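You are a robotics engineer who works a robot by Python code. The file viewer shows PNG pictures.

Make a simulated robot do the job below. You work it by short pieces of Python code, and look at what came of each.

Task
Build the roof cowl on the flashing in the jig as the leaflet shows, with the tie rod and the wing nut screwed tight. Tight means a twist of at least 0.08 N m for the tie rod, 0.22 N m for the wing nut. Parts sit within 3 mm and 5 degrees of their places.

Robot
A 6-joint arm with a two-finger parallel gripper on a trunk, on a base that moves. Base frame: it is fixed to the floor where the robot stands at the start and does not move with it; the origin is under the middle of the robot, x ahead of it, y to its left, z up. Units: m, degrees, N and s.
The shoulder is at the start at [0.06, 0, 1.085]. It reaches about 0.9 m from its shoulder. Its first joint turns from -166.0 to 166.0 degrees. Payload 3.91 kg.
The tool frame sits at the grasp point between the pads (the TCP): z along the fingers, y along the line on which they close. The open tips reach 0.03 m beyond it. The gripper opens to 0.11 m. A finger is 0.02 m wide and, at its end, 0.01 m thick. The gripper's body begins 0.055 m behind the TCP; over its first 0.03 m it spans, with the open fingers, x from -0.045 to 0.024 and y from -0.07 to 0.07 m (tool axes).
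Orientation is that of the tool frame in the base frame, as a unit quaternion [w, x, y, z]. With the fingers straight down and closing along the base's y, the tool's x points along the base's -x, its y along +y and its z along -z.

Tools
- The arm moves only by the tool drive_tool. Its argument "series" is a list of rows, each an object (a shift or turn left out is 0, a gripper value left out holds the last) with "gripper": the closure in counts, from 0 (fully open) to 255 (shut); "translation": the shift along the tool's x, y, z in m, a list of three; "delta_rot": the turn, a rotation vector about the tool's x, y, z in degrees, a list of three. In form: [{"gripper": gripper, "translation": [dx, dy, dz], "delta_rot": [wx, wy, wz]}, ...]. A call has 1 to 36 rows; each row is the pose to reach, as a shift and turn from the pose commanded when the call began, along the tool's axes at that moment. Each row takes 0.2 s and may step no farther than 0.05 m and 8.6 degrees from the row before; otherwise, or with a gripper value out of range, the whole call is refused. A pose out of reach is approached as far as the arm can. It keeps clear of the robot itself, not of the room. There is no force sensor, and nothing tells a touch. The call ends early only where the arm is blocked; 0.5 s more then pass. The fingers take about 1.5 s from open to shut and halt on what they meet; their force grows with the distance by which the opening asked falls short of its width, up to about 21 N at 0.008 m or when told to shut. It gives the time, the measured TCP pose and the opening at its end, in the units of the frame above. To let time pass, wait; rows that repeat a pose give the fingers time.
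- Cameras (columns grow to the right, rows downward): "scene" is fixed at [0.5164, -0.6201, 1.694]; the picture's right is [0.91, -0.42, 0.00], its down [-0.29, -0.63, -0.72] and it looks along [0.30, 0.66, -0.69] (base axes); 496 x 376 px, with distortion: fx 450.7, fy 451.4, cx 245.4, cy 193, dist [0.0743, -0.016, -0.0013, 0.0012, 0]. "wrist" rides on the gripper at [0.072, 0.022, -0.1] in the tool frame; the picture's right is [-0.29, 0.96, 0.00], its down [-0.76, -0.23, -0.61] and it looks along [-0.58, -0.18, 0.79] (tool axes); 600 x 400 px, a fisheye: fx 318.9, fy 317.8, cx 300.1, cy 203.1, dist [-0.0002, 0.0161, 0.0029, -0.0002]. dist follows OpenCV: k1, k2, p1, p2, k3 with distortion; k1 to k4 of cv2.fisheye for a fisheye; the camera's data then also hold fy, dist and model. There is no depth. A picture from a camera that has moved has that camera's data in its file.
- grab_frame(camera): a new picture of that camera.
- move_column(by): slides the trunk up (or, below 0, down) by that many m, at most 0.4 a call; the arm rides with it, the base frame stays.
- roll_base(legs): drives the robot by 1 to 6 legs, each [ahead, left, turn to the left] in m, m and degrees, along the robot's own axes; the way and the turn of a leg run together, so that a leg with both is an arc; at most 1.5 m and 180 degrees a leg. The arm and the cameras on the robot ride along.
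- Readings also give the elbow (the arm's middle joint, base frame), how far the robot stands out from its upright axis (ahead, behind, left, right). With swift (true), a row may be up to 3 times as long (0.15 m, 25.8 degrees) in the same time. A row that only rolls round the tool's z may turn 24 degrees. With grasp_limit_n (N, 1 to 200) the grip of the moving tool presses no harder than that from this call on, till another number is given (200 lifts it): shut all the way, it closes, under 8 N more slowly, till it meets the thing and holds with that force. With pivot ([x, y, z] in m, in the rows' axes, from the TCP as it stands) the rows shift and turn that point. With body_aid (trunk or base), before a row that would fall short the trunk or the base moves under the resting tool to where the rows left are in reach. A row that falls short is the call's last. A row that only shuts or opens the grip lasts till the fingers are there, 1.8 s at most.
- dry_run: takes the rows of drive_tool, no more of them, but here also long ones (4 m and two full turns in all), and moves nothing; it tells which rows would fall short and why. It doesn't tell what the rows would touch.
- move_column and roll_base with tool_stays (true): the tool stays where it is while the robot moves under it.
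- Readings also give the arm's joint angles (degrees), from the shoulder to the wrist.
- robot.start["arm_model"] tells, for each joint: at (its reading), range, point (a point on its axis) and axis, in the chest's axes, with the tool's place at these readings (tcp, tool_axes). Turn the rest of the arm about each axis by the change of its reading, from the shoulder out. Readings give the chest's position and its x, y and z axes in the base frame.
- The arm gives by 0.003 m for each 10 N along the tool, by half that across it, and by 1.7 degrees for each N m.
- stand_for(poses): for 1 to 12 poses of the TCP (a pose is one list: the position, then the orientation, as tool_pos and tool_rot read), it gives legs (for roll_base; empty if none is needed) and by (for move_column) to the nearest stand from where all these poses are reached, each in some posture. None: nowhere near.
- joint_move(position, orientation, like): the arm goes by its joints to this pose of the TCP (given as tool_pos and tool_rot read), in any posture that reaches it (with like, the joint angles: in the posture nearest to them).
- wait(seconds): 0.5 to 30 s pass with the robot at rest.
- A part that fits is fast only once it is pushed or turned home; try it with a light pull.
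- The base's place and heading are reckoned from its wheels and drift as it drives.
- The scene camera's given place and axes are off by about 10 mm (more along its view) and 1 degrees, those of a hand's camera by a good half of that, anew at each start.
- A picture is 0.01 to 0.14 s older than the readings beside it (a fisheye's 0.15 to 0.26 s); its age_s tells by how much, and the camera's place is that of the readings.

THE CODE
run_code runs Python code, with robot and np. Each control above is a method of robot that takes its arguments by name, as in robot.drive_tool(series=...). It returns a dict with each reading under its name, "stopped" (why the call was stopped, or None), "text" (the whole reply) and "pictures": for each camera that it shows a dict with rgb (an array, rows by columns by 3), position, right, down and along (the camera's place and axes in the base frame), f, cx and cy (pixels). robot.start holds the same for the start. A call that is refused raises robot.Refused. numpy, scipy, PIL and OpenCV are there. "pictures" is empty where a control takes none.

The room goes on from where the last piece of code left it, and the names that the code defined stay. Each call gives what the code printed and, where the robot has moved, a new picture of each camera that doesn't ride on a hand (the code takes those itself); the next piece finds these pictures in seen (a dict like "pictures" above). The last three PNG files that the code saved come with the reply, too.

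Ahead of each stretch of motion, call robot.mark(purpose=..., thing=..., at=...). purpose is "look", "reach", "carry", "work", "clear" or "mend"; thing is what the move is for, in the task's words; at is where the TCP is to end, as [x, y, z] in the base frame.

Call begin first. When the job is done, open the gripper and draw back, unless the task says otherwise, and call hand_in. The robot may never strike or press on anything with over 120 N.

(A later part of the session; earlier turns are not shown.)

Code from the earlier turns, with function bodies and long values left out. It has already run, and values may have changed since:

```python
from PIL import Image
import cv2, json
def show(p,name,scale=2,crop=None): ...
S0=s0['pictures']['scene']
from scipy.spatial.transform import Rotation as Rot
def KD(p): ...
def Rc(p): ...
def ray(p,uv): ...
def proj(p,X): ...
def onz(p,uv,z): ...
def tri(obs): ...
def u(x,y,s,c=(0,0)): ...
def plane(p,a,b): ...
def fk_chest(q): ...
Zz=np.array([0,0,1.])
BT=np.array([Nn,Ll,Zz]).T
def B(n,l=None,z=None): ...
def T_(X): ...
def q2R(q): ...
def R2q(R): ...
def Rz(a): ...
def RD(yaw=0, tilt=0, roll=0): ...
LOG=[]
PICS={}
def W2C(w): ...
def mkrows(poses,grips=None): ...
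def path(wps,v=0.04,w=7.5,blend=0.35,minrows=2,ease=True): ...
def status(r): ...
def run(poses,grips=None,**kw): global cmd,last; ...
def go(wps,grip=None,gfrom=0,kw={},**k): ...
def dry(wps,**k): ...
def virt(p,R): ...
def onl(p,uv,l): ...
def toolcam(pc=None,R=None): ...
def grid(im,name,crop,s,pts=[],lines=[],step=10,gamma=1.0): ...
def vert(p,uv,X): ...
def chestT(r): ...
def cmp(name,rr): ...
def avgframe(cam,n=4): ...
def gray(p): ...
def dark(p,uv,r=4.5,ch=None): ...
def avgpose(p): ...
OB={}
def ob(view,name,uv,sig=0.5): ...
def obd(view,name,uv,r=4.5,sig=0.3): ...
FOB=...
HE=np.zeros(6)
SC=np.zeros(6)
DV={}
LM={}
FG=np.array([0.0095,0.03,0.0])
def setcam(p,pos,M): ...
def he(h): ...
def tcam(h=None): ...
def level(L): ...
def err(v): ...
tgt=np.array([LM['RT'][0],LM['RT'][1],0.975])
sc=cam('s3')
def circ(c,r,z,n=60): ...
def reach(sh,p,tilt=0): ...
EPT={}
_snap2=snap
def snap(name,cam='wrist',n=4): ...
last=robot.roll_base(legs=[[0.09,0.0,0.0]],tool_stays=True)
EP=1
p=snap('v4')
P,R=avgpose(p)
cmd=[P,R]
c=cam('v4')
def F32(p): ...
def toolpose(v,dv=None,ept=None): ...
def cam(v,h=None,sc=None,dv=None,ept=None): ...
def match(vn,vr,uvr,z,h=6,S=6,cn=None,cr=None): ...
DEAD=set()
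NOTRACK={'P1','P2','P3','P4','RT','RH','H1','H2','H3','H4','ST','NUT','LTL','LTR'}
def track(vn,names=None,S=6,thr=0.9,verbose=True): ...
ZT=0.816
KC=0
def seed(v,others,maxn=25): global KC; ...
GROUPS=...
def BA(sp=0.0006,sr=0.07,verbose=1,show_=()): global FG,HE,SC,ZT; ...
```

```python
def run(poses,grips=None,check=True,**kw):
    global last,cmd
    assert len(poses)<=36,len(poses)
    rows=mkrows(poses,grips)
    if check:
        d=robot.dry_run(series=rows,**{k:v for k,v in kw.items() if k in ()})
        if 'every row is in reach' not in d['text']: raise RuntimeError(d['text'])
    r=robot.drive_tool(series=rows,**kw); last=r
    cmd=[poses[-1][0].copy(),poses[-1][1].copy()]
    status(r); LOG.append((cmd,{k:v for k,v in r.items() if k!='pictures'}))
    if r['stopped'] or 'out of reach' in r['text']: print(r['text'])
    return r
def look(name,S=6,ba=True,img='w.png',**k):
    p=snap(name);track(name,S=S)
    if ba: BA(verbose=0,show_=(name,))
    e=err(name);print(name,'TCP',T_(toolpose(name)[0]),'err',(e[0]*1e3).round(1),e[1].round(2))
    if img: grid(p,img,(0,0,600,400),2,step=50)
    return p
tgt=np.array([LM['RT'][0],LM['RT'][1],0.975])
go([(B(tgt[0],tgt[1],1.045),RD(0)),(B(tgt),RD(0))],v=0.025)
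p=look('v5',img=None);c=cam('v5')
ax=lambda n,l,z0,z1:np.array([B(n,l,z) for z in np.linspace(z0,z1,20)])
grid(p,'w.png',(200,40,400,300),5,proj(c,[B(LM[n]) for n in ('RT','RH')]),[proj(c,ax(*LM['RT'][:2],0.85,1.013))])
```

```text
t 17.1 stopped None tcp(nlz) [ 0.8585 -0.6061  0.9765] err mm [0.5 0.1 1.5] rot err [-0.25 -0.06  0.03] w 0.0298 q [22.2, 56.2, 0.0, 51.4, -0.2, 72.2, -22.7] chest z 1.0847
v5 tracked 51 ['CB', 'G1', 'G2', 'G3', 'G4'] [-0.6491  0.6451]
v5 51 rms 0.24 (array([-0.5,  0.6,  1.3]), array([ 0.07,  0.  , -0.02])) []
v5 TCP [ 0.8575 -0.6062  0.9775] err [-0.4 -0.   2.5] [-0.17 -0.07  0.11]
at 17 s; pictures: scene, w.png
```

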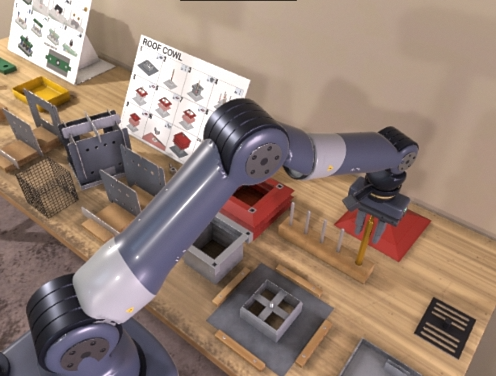

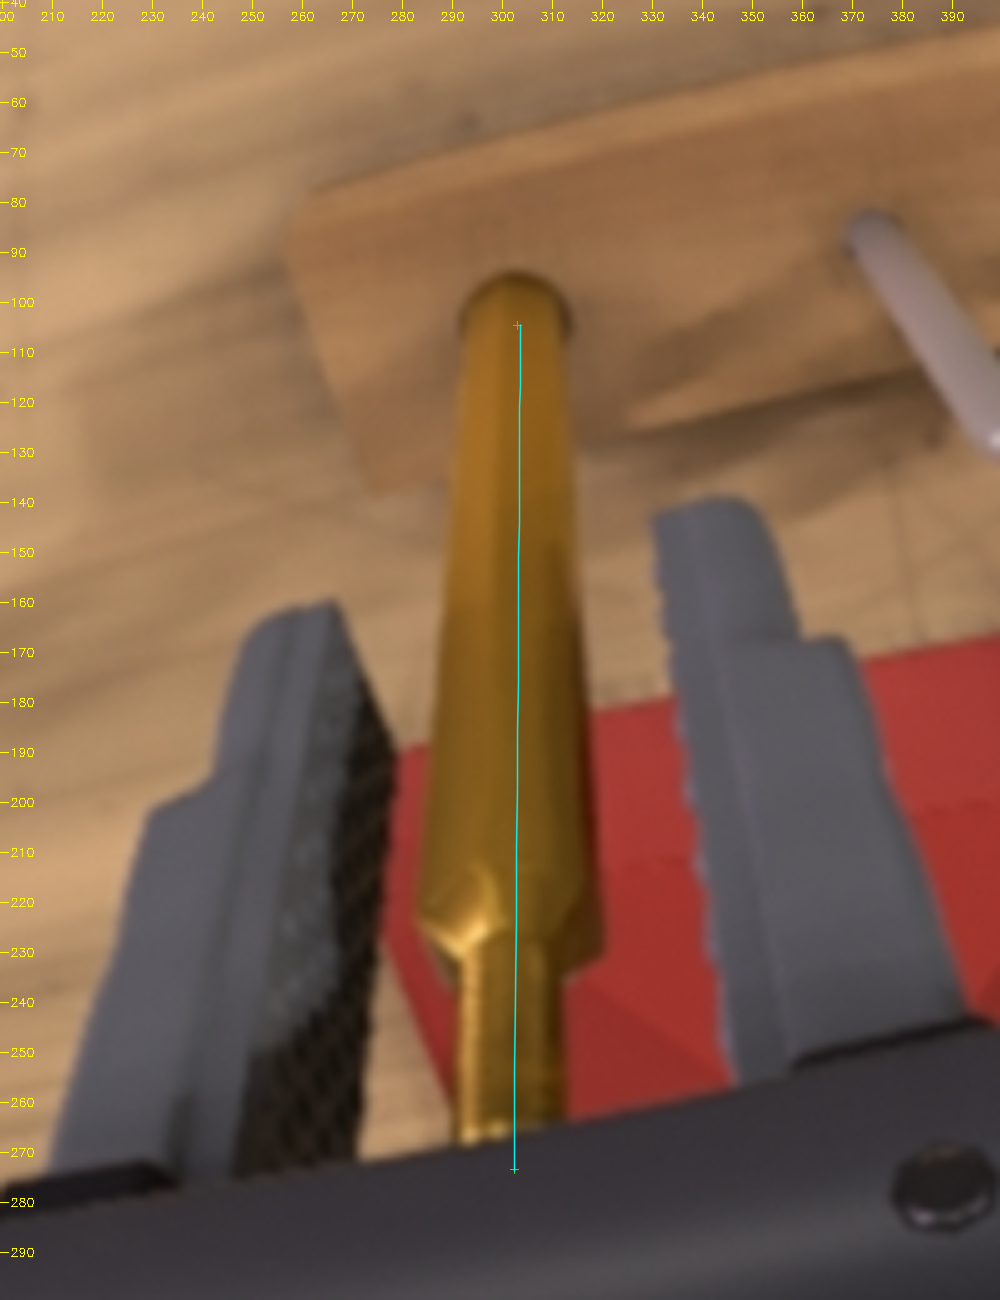

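```python
def grip(g,**kw): return run([(cmd[0].copy(),cmd[1].copy())],[g],check=False,**kw)
FOB+=[((330.2,142.3),(1,1,0.0298)),((267,159),(1,-1,0.0298))]
grip(255)
p=look('v6',img=None)
grid(p,'a.png',(200,40,400,300),4)
assert 0.008<last['grip_width']<0.016
st=LM['ST'];c0=T_(cmd[0])
robot.mark(purpose='carry',thing='tie rod',at=list(B(st[0],st[1],1.005)))
go([(B(c0[0],c0[1],c0[2]+0.075),RD(0)),(B(st[0],st[1],c0[2]+0.07),RD(45))],v=0.03,blend=0.3)
p=look('v7',S=8);snap('s7','scene')
```

```text
t 17.9 stopped None tcp(nlz) [ 0.8581 -0.606   0.9766] err mm [0.1 0.2 1.6] rot err [-0.11  0.03  0.03] w 0.0144 q [22.2, 56.2, 0.0, 51.4, -0.1, 72.3, -22.7] chest z 1.0847
v6 tracked 52 ['CB', 'G1', 'G2', 'G3', 'G4'] [0.1544 0.1166]
v6 52 rms 0.25 (array([-0.1, -0.1, -0.1]), array([ 0.01, -0.01, -0.01])) [('k24', array([ 1.5, -0.5]))]
v6 TCP [ 0.8577 -0.6066  0.9763] err [-0.3 -0.5  1.3] [-0.12 -0.01  0.11]
t 21.7 stopped None tcp(nlz) [ 0.6412 -0.5149  1.0459] err mm [ 2.1 -0.2  0.9] rot err [ 0.02 -0.11  0.19] w 0.0143 q [22.4, 17.9, 0.0, 101.3, 0.0, 60.7, -67.9] chest z 1.0843
v7 tracked 36 ['CA', 'FD', 'G1', 'G2', 'G3', 'J3', 'J4', 'J6', 'TA', 'TB', 'TD'] [-0.1556  0.9374]
v7 36 rms 0.18 (array([-0.4, -0.2, -0.3]), array([ 0.02,  0.04, -0.04])) []
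v7 TCP [ 0.6403 -0.5158  1.0452] err [ 1.3 -1.1  0.2] [ 0.02 -0.05  0.06]
at 22 s; pictures: scene, a.png, w.png
```

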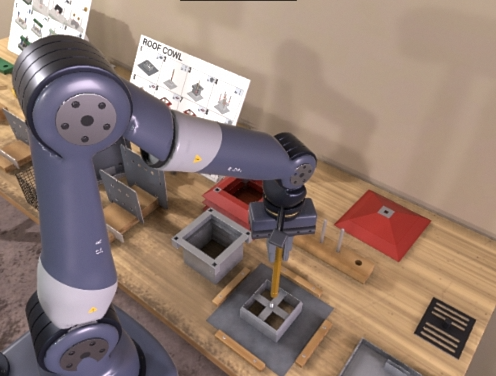

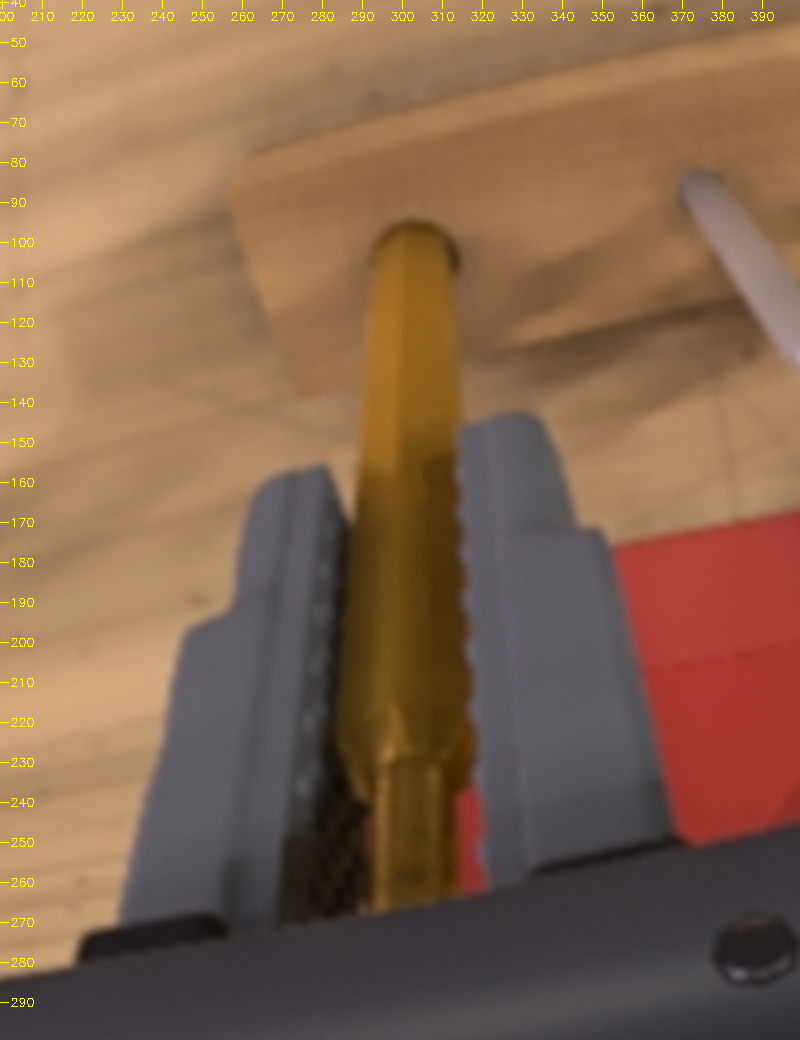

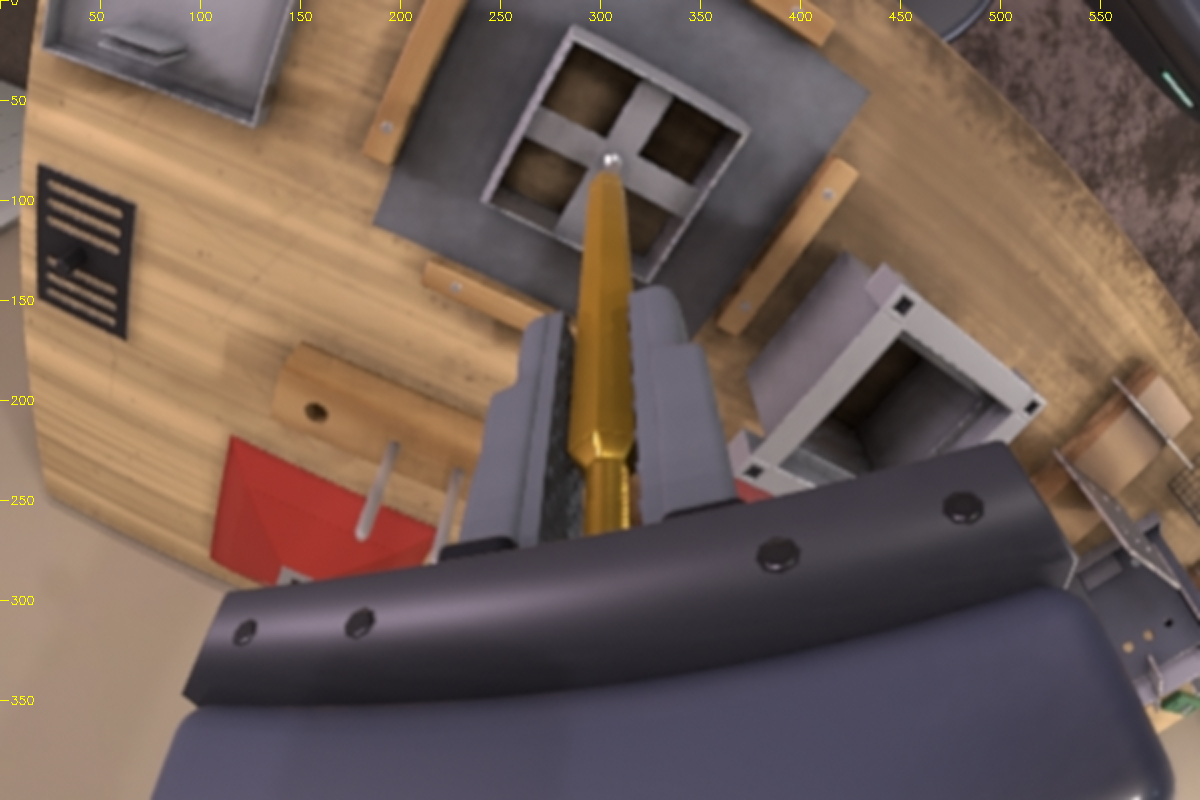

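```python
c=cam('v7');sc=cam('s7')
grid(PICS['v7'],'a.png',(235,5,385,150),8,[proj(c,B(LM['ST']))])
grid(PICS['s7'],'b.png',(235,240,310,345),12,[proj(sc,B(LM['ST']))],step=5)
grid(PICS['v7'],'c.png',(285,65,325,105),24,step=5)
```

```text
at 22 s; pictures: a.png, b.png, c.png
```

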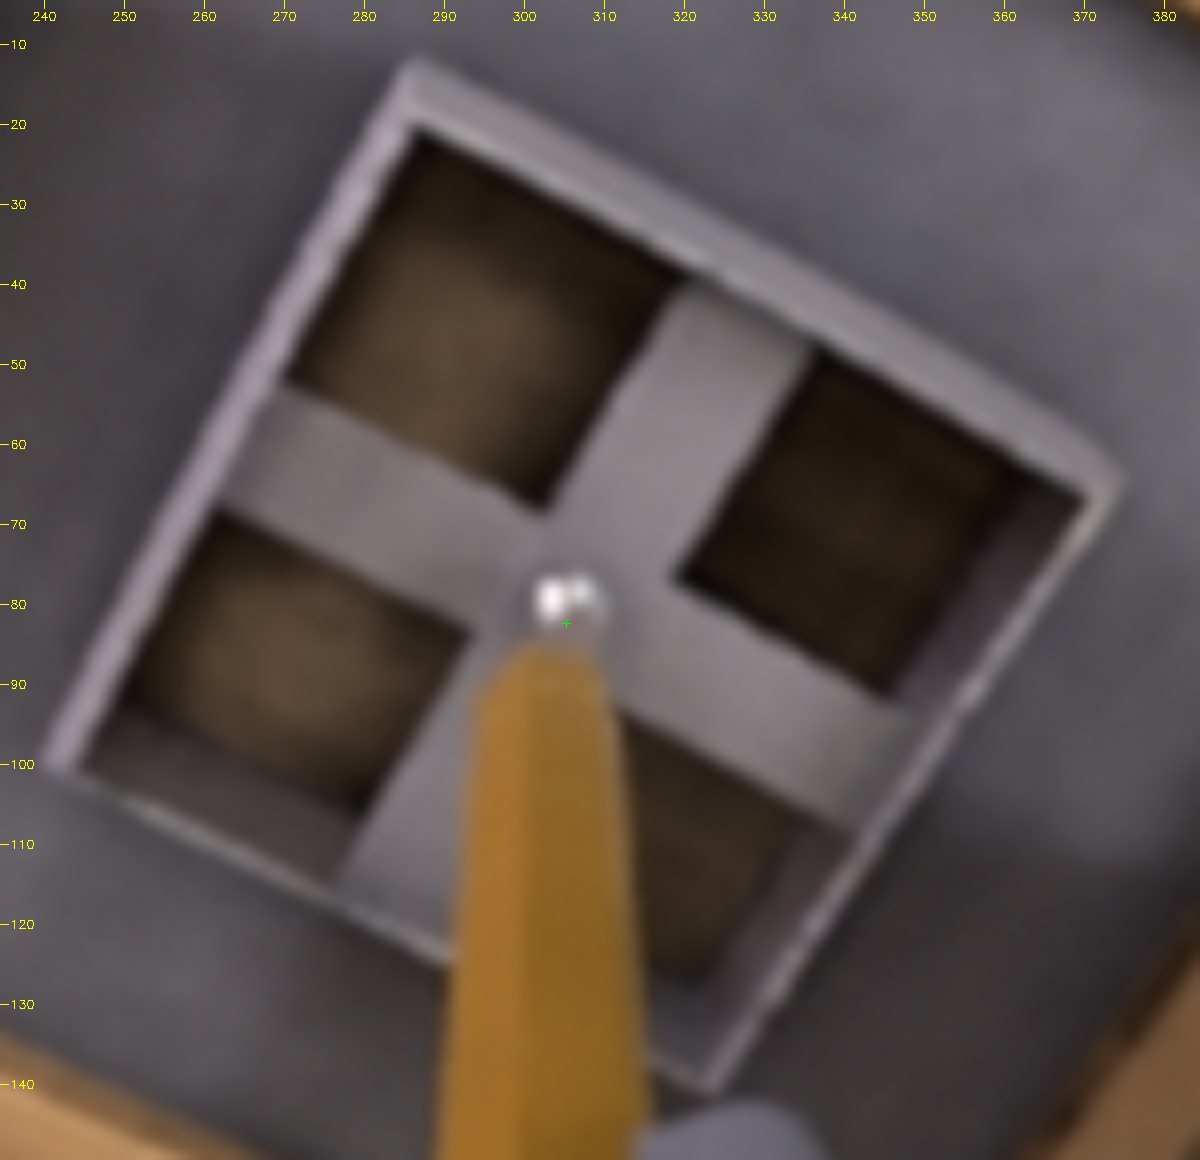

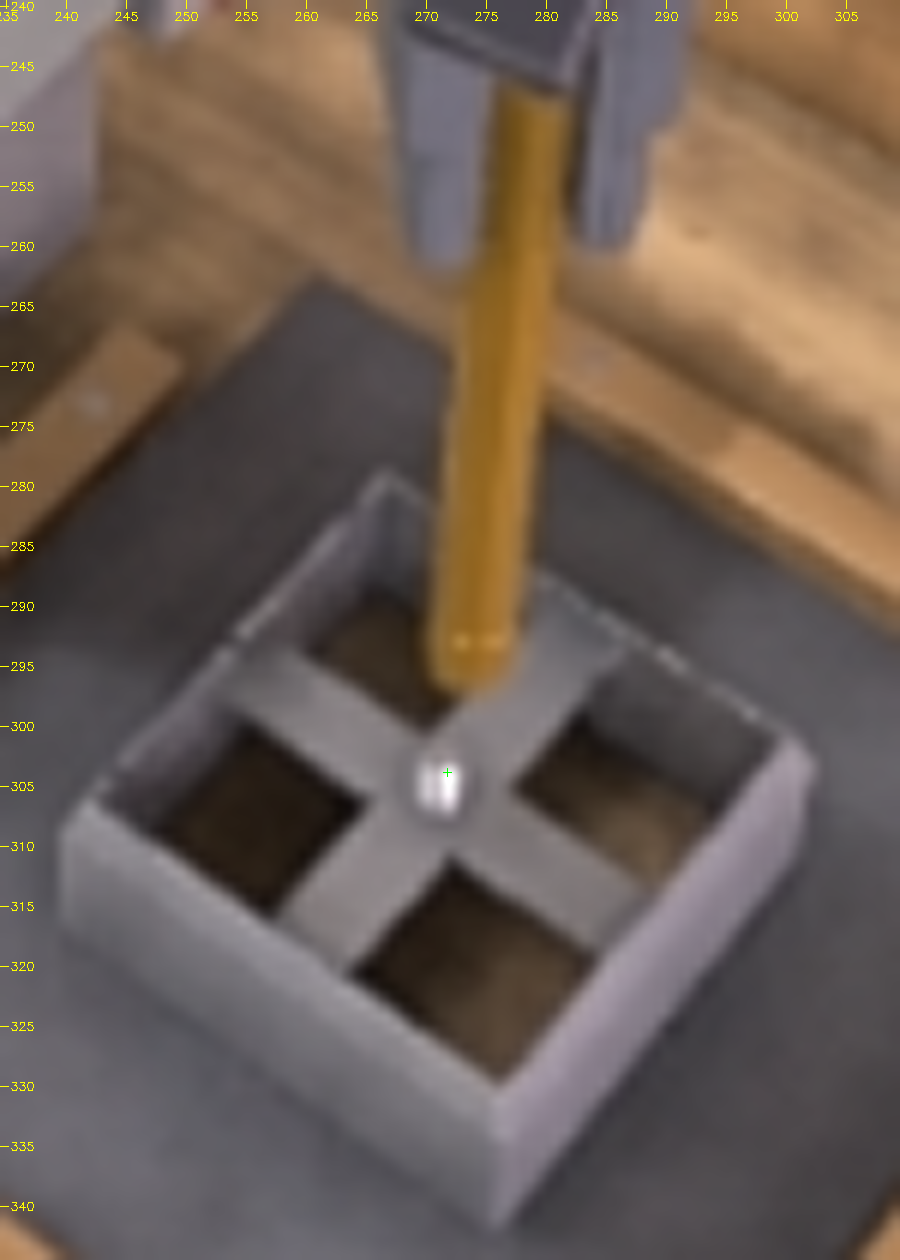

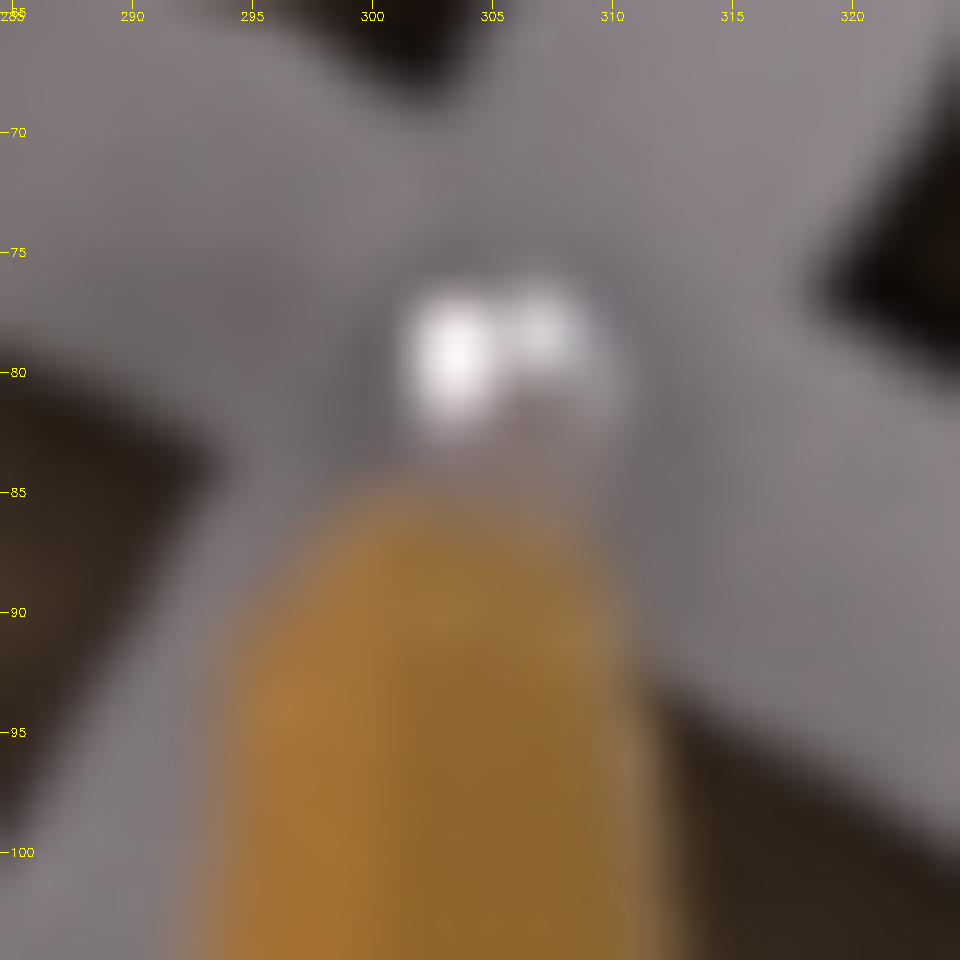

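```python
for k,q in dict(XA=(302.8,69.5),XB=(318,76.7),XD=(294,83.8),OA=(286,19.8),OB=(370.8,66.7),OC=(322.8,139.5),OD=(244.2,100.5)).items(): ob('v7',k,q,0.5)
for k,q in dict(XA=(231.5,168.8),XB=(244.7,164.7),XC=(250,177.3),OA=(190.3,155.8),OB=(261.5,132.8),OC=(285.8,198.2),OD=(220.7,212.5)).items(): ob('w1',k,q,0.5)
for k,q in dict(XA=(272,310.5),XB=(265.3,306.3),XC=(270.7,301.3),XD=(277,305.2),OA=(276.2,330.6),OB=(242,306.5),OC=(266.8,279.2),OD=(300.3,301)).items(): ob('s7',k,q,0.4)
GROUPS+=[['XA','XB','XC','XD'],['OA','OB','OC','OD']]
seed('v7',['w1','v1','v2','v4','v5'])
sd=BA(show_=('v7','w1','s7'))
for k in ['XA','XB','XC','XD','OA','OB','OC','OD','ST','FB','FC','FD']: print(k,LM[k],(sd[k]*1e3).round(1))
print('ctr',np.mean([LM[k] for k in('XA','XB','XC','XD')],0),np.mean([LM[k] for k in('OA','OB','OC','OD')],0),(LM['FB']+LM['FD'])/2)
def rowmid(sig,y,x0,x1):
    s=sig[y,x0:x1];k=s.argmax();out=[]
    for d in(-1,1):
        bg=s[:2].mean() if d<0 else s[-2:].mean()
        i=k
        while 0<i<len(s)-1 and s[i]>(s[k]+bg)/2: i+=d
        th=(s[k]+bg)/2;out.append(x0+i-d*(th-s[i])/(s[i-d]-s[i]+1e-9))
    return out
def yellow(p): f=F32(p);return (f[...,0]-f[...,2])/(f.sum(2)/3+60)
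def rodline(v,rows,xc,hw):
    sig=yellow(PICS[v]);o=[]
    for y in rows:
        x=int(round(xc(y)));a,b=rowmid(sig,y,x-hw,x+hw+1);o.append(((a+b)/2,y,b-a))
    return np.array(o)
mw=rodline('v7',range(94,140,5),lambda y:302.5,18);ms=rodline('s7',range(276,294,2),lambda y:273.8+(293-y)*0.1,7)
print(mw.T,ms.T)
def lateral(c,uv,X):
    # closest approach of pixel ray to the vertical through X: (signed mm, + = image right; z)
    d=ray(c,uv);P=vert(c,uv,X);s=np.cross(Zz,d);s/=np.linalg.norm(s);s*=np.sign(s@c['right'])
    return round((P-X)@s*1e3,2),round(P[2],4),T_(s).round(2)[:2]
CT=np.mean([LM[k] for k in('XA','XB','XC','XD','OA','OB','OC','OD')],0)
for v,m in(('v7',mw),('s7',ms)):
    print([lateral(cam(v),q[:2],B(CT))[:2] for q in m],lateral(cam(v),m[0,:2],B(CT))[2])
print(lateral(cam('s7'),(273.6,294.7),B(CT)),lateral(cam('v7'),(302.7,92.5),B(CT)),lateral(cam('s7'),(271.3,302.8),B(CT)),T_(toolpose('v7')[0]))
```

```text
seeded v7 25
HE mm [ 3.49  0.42 -4.16] deg [0.28 0.8  0.19] +- [0.4  0.22 1.05] [0.05 0.07 0.07] ZT 0.8178 0.0013 EPT {0: array([ 0.0006,  0.0008, -0.0002])} FG [0.0098 0.0299 0.0006]
s7 8 rms 0.27  []
v7 68 rms 0.25 (array([-0.3, -0.2, -0.3]), array([ 0.01,  0.06, -0.04])) [('k91', array([-1.4, -0.8]))]
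w1 56 rms 0.37 (array([ 1.1, -0.3, -0.5]), array([-0.01, -0.03,  0.01])) [('k35', array([ 2.2, -0.8])), ('k92', array([ 1.3, -0.7]))]
XA [ 0.6314 -0.5215  0.848 ] [0.7 0.5 1.5]
XB [ 0.631  -0.5049  0.8479] [0.7 0.6 1.5]
XC [ 0.649  -0.5055  0.8479] [0.9 0.7 1.5]
XD [ 0.6481 -0.5222  0.848 ] [0.7 0.6 1.5]
OA [ 0.5952 -0.5571  0.8572] [0.6 0.6 1.4]
OB [ 0.5959 -0.4692  0.8572] [0.7 0.6 1.4]
OC [ 0.6837 -0.4709  0.8574] [0.8 0.6 1.4]
OD [ 0.6819 -0.5581  0.8573] [0.7 0.5 1.4]
ST [ 0.6394 -0.5147  0.8573] [1.3 0.9 2.3]
FB [ 0.5412 -0.4122  0.8182] [0.8 0.8 1.7]
FC [ 0.7392 -0.4157  0.8183] [1.2 0.8 1.7]
FD [ 0.7376 -0.6152  0.8183] [0.8 0.6 1.6]
ctr [ 0.6399 -0.5135  0.848 ] [ 0.6392 -0.5139  0.8573] [ 0.6394 -0.5137  0.8183]
[[302.7308 302.3278 302.1188 302.309  302.3296 302.1389 302.5137 302.4165 302.3701 302.4286]
 [ 94.      99.     104.     109.     114.     119.     124.     129.     134.     139.    ]
 [ 15.9541  16.4514  18.0522  19.1288  19.6322  20.8137  21.7316  24.0288  24.4198  25.4094]] [[275.6927 275.5442 275.3711 275.172  274.9418 274.6527 274.365  274.3083 274.2434]
 [276.     278.     280.     282.     284.     286.     288.     290.     292.    ]
 [  6.9598   7.1988   7.291    7.1956   7.2744   7.1962   7.0789   6.884    6.4656]]
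[(np.float64(-3.0), np.float64(0.8929)), (np.float64(-3.3), np.float64(0.9066)), (np.float64(-3.43), np.float64(0.919)), (np.float64(-3.26), np.float64(0.9302)), (np.float64(-3.21), np.float64(0.9406)), (np.float64(-3.32), np.float64(0.9501)), (np.float64(-3.05), np.float64(0.9589)), (np.float64(-3.09), np.float64(0.967)), (np.float64(-3.1), np.float64(0.9746)), (np.float64(-3.05), np.float64(0.9817))] [-0.47  0.88]
[(np.float64(3.46), np.float64(0.9543)), (np.float64(3.54), np.float64(0.9478)), (np.float64(3.58), np.float64(0.9411)), (np.float64(3.56), np.float64(0.9345)), (np.float64(3.48), np.float64(0.9277)), (np.float64(3.29), np.float64(0.9208)), (np.float64(3.09), np.float64(0.9139)), (np.float64(3.36), np.float64(0.907)), (np.float64(3.62), np.float64(0.9))] [ 0.5  -0.86]
(np.float64(2.83), np.float64(0.8903), array([ 0.5 , -0.86])) (np.float64(-3.04), np.float64(0.8885), array([-0.47,  0.88])) (np.float64(-0.4), np.float64(0.86), array([ 0.51, -0.86])) [ 0.6404 -0.5158  1.0452]
at 22 s; pictures: none, as the robot has not moved
```

```python
t=np.array([CT[0]-0.00075-0.0008,CT[1]-0.0005+0.0007,1.021])
go([(B(t),RD(140))],w=16,v=0.03)
p=look('v8',S=8,img=None);snap('s8','scene');c=cam('v8');sc=cam('s8')
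grid(p,'a.png',(225,10,385,170),7,[proj(c,B(*CT[:2],z)) for z in (0.848,0.86)]+[proj(c,B(LM[k])) for k in('XA','XB','XC','XD','OA','OB','OC','OD')])
grid(PICS['s8'],'b.png',(235,240,310,345),12,[proj(sc,B(LM['ST']))],step=5)
```

```text
Traceback (most recent call last):
  File "code26", line 3, in <module>
    go([(B(t),RD(140))],w=16,v=0.03)
    ~~^^^^^^^^^^^^^^^^^^^^^^^^^^^^^^
  File "code7", line 53, in go
    return run(ps,g,**kw)
  File "code22", line 9, in run
    r=robot.drive_tool(series=rows,**kw); last=r
Refused: row 2 steps farther than a row can; nothing moved
at 22 s; pictures: scene
```

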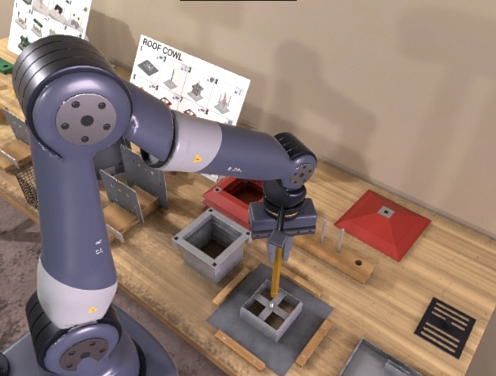

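```python
go([(B(t),RD(140))],w=8.2,v=0.03)
p=look('v8',S=8,img=None);snap('s8','scene');c=cam('v8');sc=cam('s8')
grid(p,'a.png',(225,10,385,170),7,[proj(c,B(*CT[:2],z)) for z in (0.848,0.86)]+[proj(c,B(LM[k])) for k in('XA','XB','XC','XD','OA','OB','OC','OD')])
grid(PICS['s8'],'b.png',(235,240,310,345),12,[proj(sc,B(LM['ST']))],step=5)
```

```text
t 24.9 stopped None tcp(nlz) [ 0.6364 -0.5133  1.0214] err mm [-1.6  0.2  0.4] rot err [0.13 0.19 0.08] w 0.0143 q [22.3, 19.9, 0.0, 103.7, 0.1, 56.6, -162.8] chest z 1.0843
v8 tracked 30 ['FC', 'J1', 'J2', 'J4', 'J5', 'LA', 'TD', 'XA', 'XC', 'XD'] [0.6458 2.8657]
v8 30 rms 0.4 (array([ 0.6, -1. , -0.3]), array([-0.02,  0.04, -0.24])) [('k21', array([ 1.8, -0.3]))]
v8 TCP [ 0.6369 -0.5145  1.0207] err [-1.  -1.  -0.3] [ 0.09  0.18 -0.2 ]
at 25 s; pictures: scene, a.png, b.png
```

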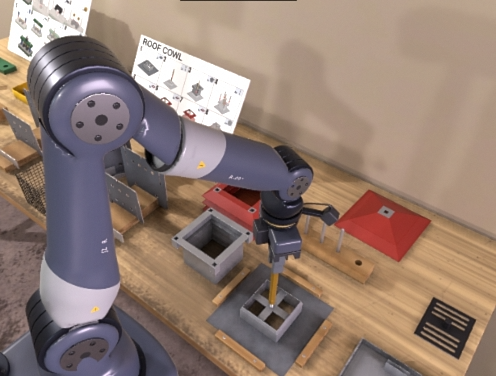

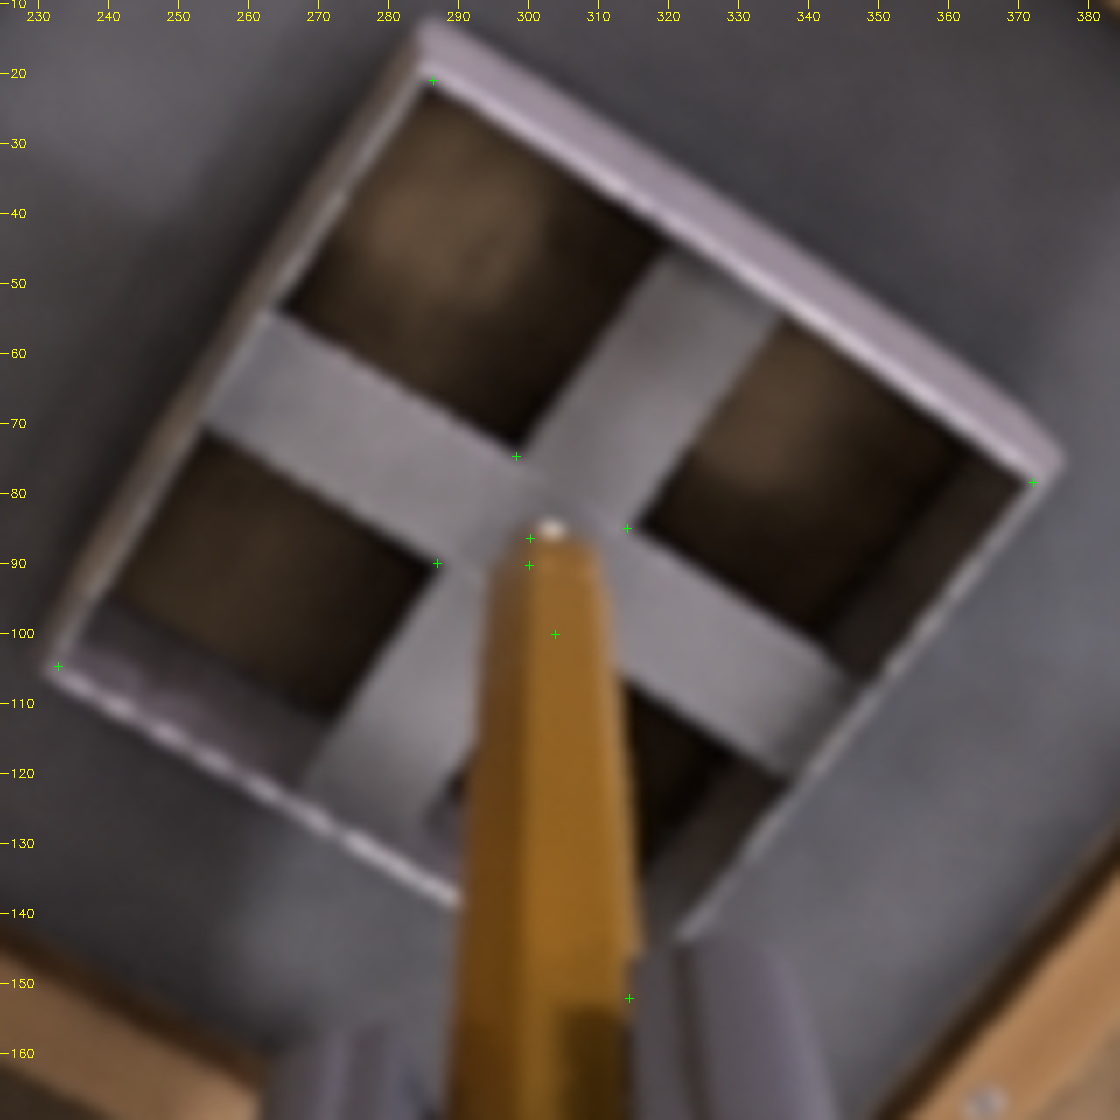

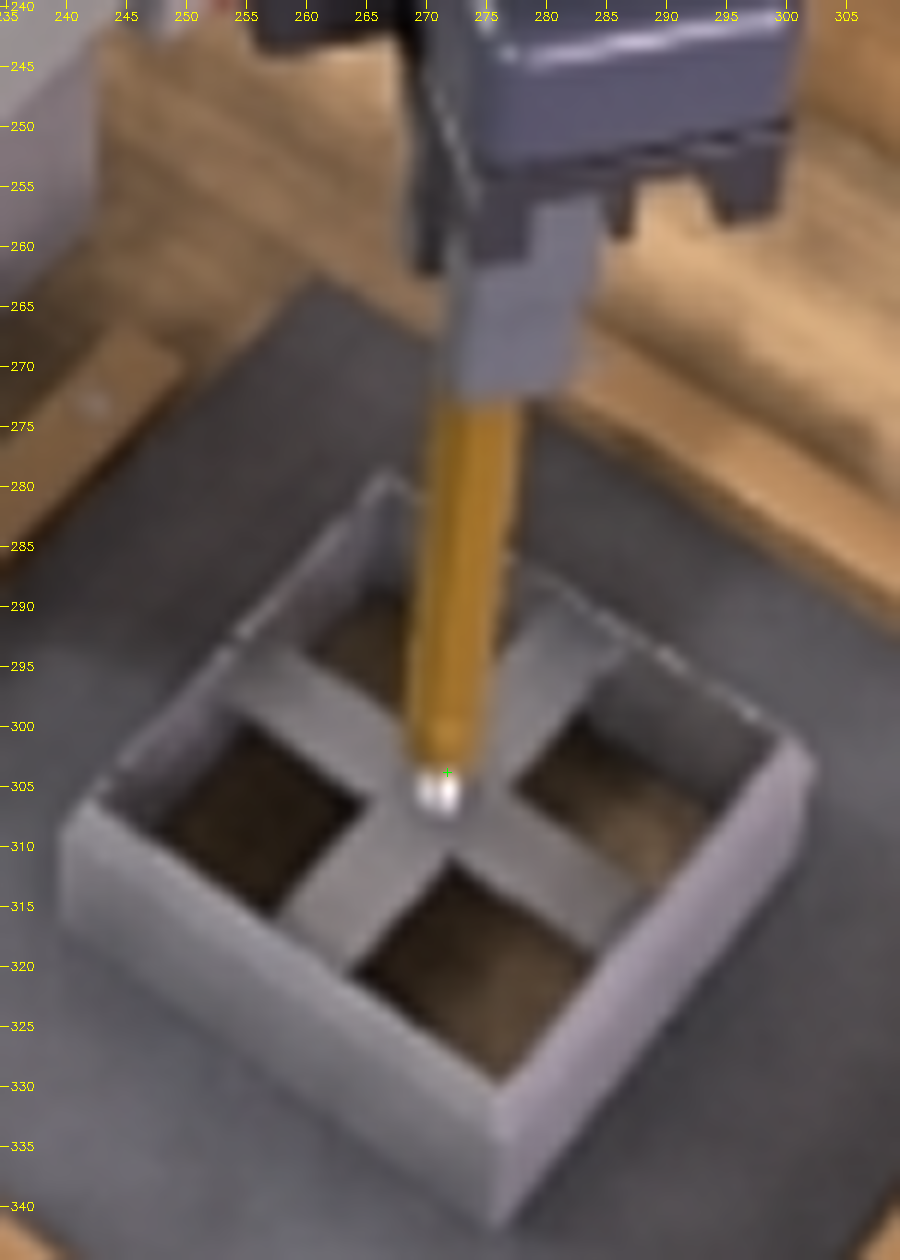

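```python
for k,q in dict(OA=(371.5,78.8),OD=(285.6,21.2),OC=(233.6,104.3)).items(): ob('v8',k,q,0.5)
seed('v8',['w1','v7','v1'])
sd=BA(show_=('v8',));CT=np.mean([LM[k] for k in('XA','XB','XC','XD','OA','OB','OC','OD')],0);print(CT,err('v8'))
mw=rodline('v8',range(95,116,3),lambda y:302.5,16);ms=rodline('s8',range(278,302,2),lambda y:271.8+(300-y)*0.1,7)
for v,m in(('v8',mw),('s8',ms)):
    print(m.T);print([tuple(map(float,lateral(cam(v),q[:2],B(CT))[:2])) for q in m],lateral(cam(v),m[0,:2],B(CT))[2])
print([(k,(proj(cam('v8'),B(LM[k]))-OB[('v8',k)][0]).round(2)) for k in('XA','XC','XD','OA','OD','OC')])
print('stud in scene',lateral(cam('s8'),(271.1,305.3),B(CT)))
```

```text
seeded v8 21
HE mm [ 4.19  0.69 -4.83] deg [0.29 0.78 0.21] +- [0.33 0.19 0.99] [0.04 0.05 0.07] ZT 0.8184 0.0012 EPT {0: array([0.0005, 0.0007, 0.0015])} FG [0.01   0.0302 0.0009]
v8 54 rms 0.32 (array([ 0.5, -1. ,  0. ]), array([-0.01,  0.07, -0.31])) [('k21', array([ 1.9, -0.1]))]
[ 0.6384 -0.5136  0.8542] (array([-0.0012, -0.001 ,  0.    ]), array([ 0.1028,  0.2074, -0.277 ]))
[[303.1755 303.0342 302.9574 302.9246 303.5223 303.7905 303.358 ]
 [ 95.      98.     101.     104.     107.     110.     113.    ]
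 [ 15.1804  16.0929  16.5823  17.2258  18.723   20.1686  19.6143]]
[(1.84, 0.8725), (1.71, 0.8805), (1.64, 0.8882), (1.6, 0.8954), (2.03, 0.9023), (2.2, 0.9088), (1.88, 0.9149)] [-0.84 -0.55]
[[273.9783 273.7987 273.6663 273.4711 273.0152 272.8277 272.6756 272.5122 272.3145 271.6988 271.3763 271.5683]
 [278.     280.     282.     284.     286.     288.     290.     292.     294.     296.     298.     300.    ]
 [  7.4159   7.3723   7.1285   7.2288   6.7961   7.0172   7.0386   7.0507   6.534    6.8396   6.939    6.3354]]
[(0.47, 0.9485), (0.48, 0.9419), (0.59, 0.9353), (0.57, 0.9285), (0.03, 0.9216), (0.02, 0.9147), (0.09, 0.9078), (0.13, 0.9008), (0.1, 0.8937), (-0.79, 0.8863), (-1.08, 0.879), (-0.3, 0.8719)] [ 0.51 -0.86]
[('XA', array([-0.39,  0.19])), ('XC', array([-0.01, -0.13])), ('XD', array([-0.03, -0.  ])), ('OA', array([ 0.22, -0.38])), ('OD', array([ 0.28, -0.12])), ('OC', array([-0.42,  0.22]))]
stud in scene (np.float64(-0.27), np.float64(0.8521), array([ 0.51, -0.86]))
at 25 s; pictures: none, as the robot has not moved
```

```python
t=t+[0.0015,0.0010,0]
robot.mark(purpose='work',thing='tie rod',at=list(B(t[0],t[1],1.0135)))
run([(B(t[0],t[1],z),RD(140)) for z in (1.020,1.018,1.0165,1.015,1.0135)])
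p=look('v9',S=5,img=None);snap('s9','scene');c=cam('v9');sc=cam('s9')
mw=rodline('v9',range(95,116,3),lambda y:302.5,16);ms=rodline('s9',range(278,302,2),lambda y:271.8+(300-y)*0.1,7)
for v,m in(('v9',mw),('s9',ms)):
    print([tuple(map(float,lateral(cam(v),q[:2],B(CT))[:2])) for q in m],lateral(cam(v),m[0,:2],B(CT))[2])
a=np.hstack([grid(PICS[v],None,(270,60,335,280),4) for v in('v8','v9')]);Image.fromarray(a).save('a.png')
a=np.hstack([grid(PICS[v],None,(255,285,290,320),14,step=5) for v in('s8','s9')]);Image.fromarray(a).save('b.png')
```

```text
t 26.2 stopped None tcp(nlz) [ 0.6401 -0.5143  1.0152] err mm [ 0.7 -1.8  1.7] rot err [ 0.06  0.1  -0.14] w 0.0143 q [22.2, 20.8, 0.0, 103.9, 0.1, 55.5, -162.6] chest z 1.0843
v9 tracked 53 ['FC', 'J1', 'J2', 'J4', 'J5', 'LA', 'TD', 'OA', 'OC', 'OD', 'XA', 'XC', 'XD'] [-0.4003 -0.6635]
v9 53 rms 0.24 (array([-0.2,  0. ,  0.6]), array([0.01, 0.04, 0.1 ])) []
v9 TCP [ 0.6388 -0.5138  1.0153] err [-0.7 -1.3  1.8] [0.11 0.15 0.01]
[(-0.27, 0.8651), (-0.49, 0.8732), (-0.65, 0.8809), (-0.75, 0.8882), (-0.49, 0.8951), (-0.01, 0.9016), (-0.39, 0.9078)] [-0.83 -0.55]
[(0.94, 0.9486), (1.06, 0.942), (1.08, 0.9354), (0.92, 0.9286), (0.54, 0.9217), (0.5, 0.9148), (0.5, 0.9079), (0.24, 0.9008), (0.13, 0.8937), (0.02, 0.8865), (-0.59, 0.8791), (0.23, 0.872)] [ 0.51 -0.86]
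at 26 s; pictures: scene, a.png, b.png
```

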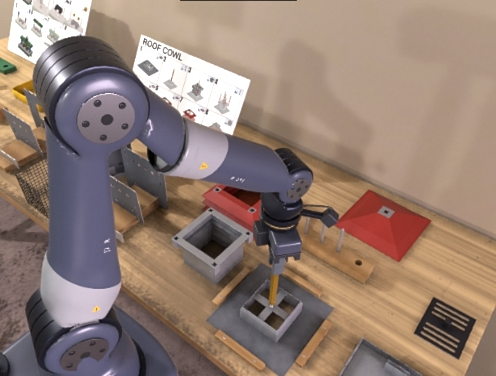

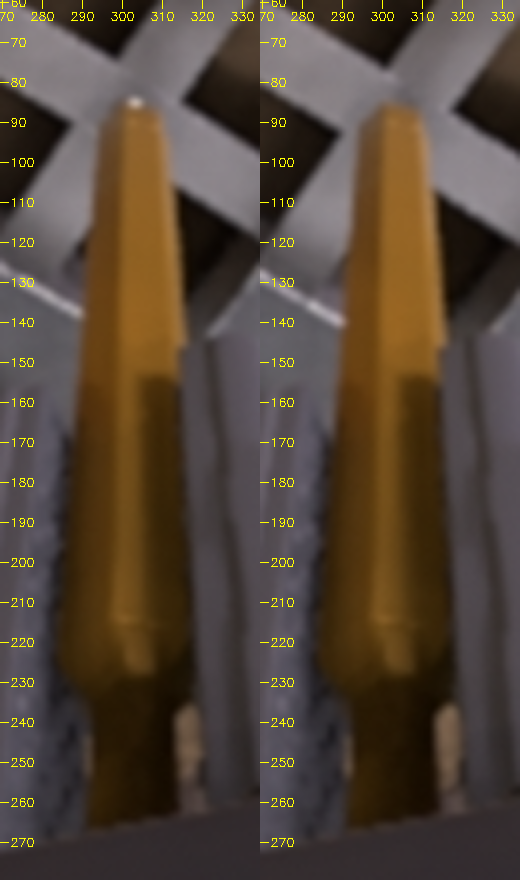

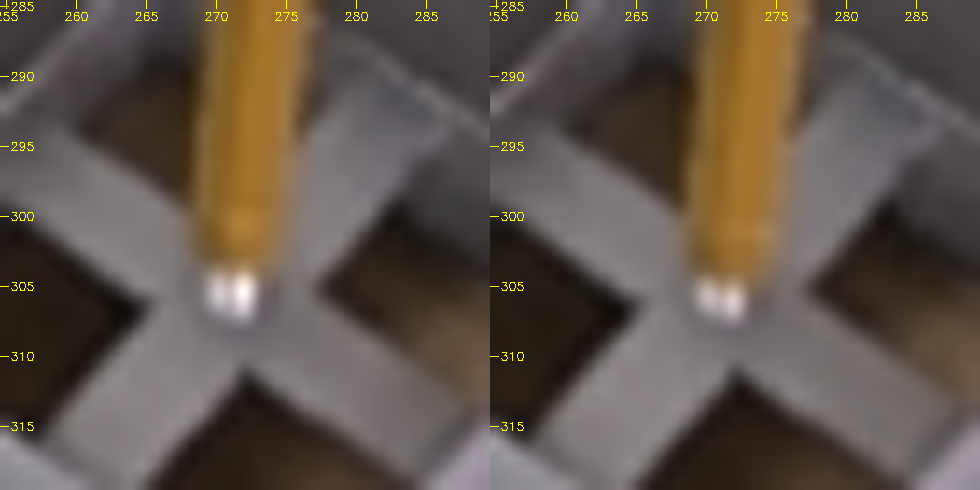

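```python
def twist(deg,dz=0,step=16,grips=None,dxy=(0,0),**kw):
    # deg>0: clockwise seen from above (about +tool z); dz: shift in base z during the first slow rows
    global last,cmd
    sg=np.sign(deg);A=abs(deg);pre=[a for a in (4,11,19) if a<A-6] ;rest=A-(pre[-1] if pre else 0)
    n=int(np.ceil(rest/step+0.6));sp=np.ones(n);sp[-1]=0.4 if n>1 else 1
    ang=pre+list((pre[-1] if pre else 0)+np.cumsum(sp)/sp.sum()*rest)
    d=cmd[1].T@B(dxy[0],dxy[1],dz);rows=[]
    for i,a in enumerate(ang):
        f=min(1,(i+1)/max(1,len(pre)));row=dict(translation=[float(x) for x in d*f],delta_rot=[0,0,float(sg*a)])
        if grips is not None and i==0: row['gripper']=int(grips)
        rows.append(row)
    r=robot.drive_tool(series=rows,**kw);last=r
    cmd=[cmd[0]+cmd[1]@d,cmd[1]@Rot.from_euler('z',deg,degrees=True).as_matrix()]
    status(r);LOG.append((cmd,{k:v for k,v in r.items() if k!='pictures'}))
    if r['stopped'] or 'out of reach' in r['text']: print(r['text'])
    return r
twist(325,-0.0015)
p=look('v10',S=7,img='w.png');snap('s10','scene')
a=np.hstack([grid(PICS[v],None,(270,60,335,280),4) for v in('v9','v10')]);Image.fromarray(a).save('a.png')
a=np.hstack([grid(PICS[v],None,(255,285,290,320),14,step=5) for v in('s9','s10')]);Image.fromarray(a).save('b.png')
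```

```text
t 31.2 stopped None tcp(nlz) [ 0.6398 -0.5129  1.0132] err mm [ 0.3 -0.3  1.2] rot err [-0.36 -0.01  0.09] w 0.0143 q [21.8, 20.8, 0.0, 104.2, -0.3, 54.8, 162.8] chest z 1.0843
v10 tracked 13 ['J1', 'OA', 'OD', 'XA', 'XC', 'XD'] [-2.2456  1.7869]
v10 13 rms 0.89 (array([ 0.2, -0.8,  0. ]), array([-0.05, -0.07,  0.32])) [('XC', array([-0.5,  1.4])), ('k107', array([ 0.8, -1.4])), ('k108', array([ 1.4, -0.5])), ('k115', array([ 0.4, -1.5])), ('k118', array([ 0.7, -1.3]))]
v10 TCP [ 0.639  -0.5134  1.013 ] err [-0.4 -0.9  1. ] [-0.38 -0.1   0.45]
at 31 s; pictures: scene, w.png, a.png, b.png
```

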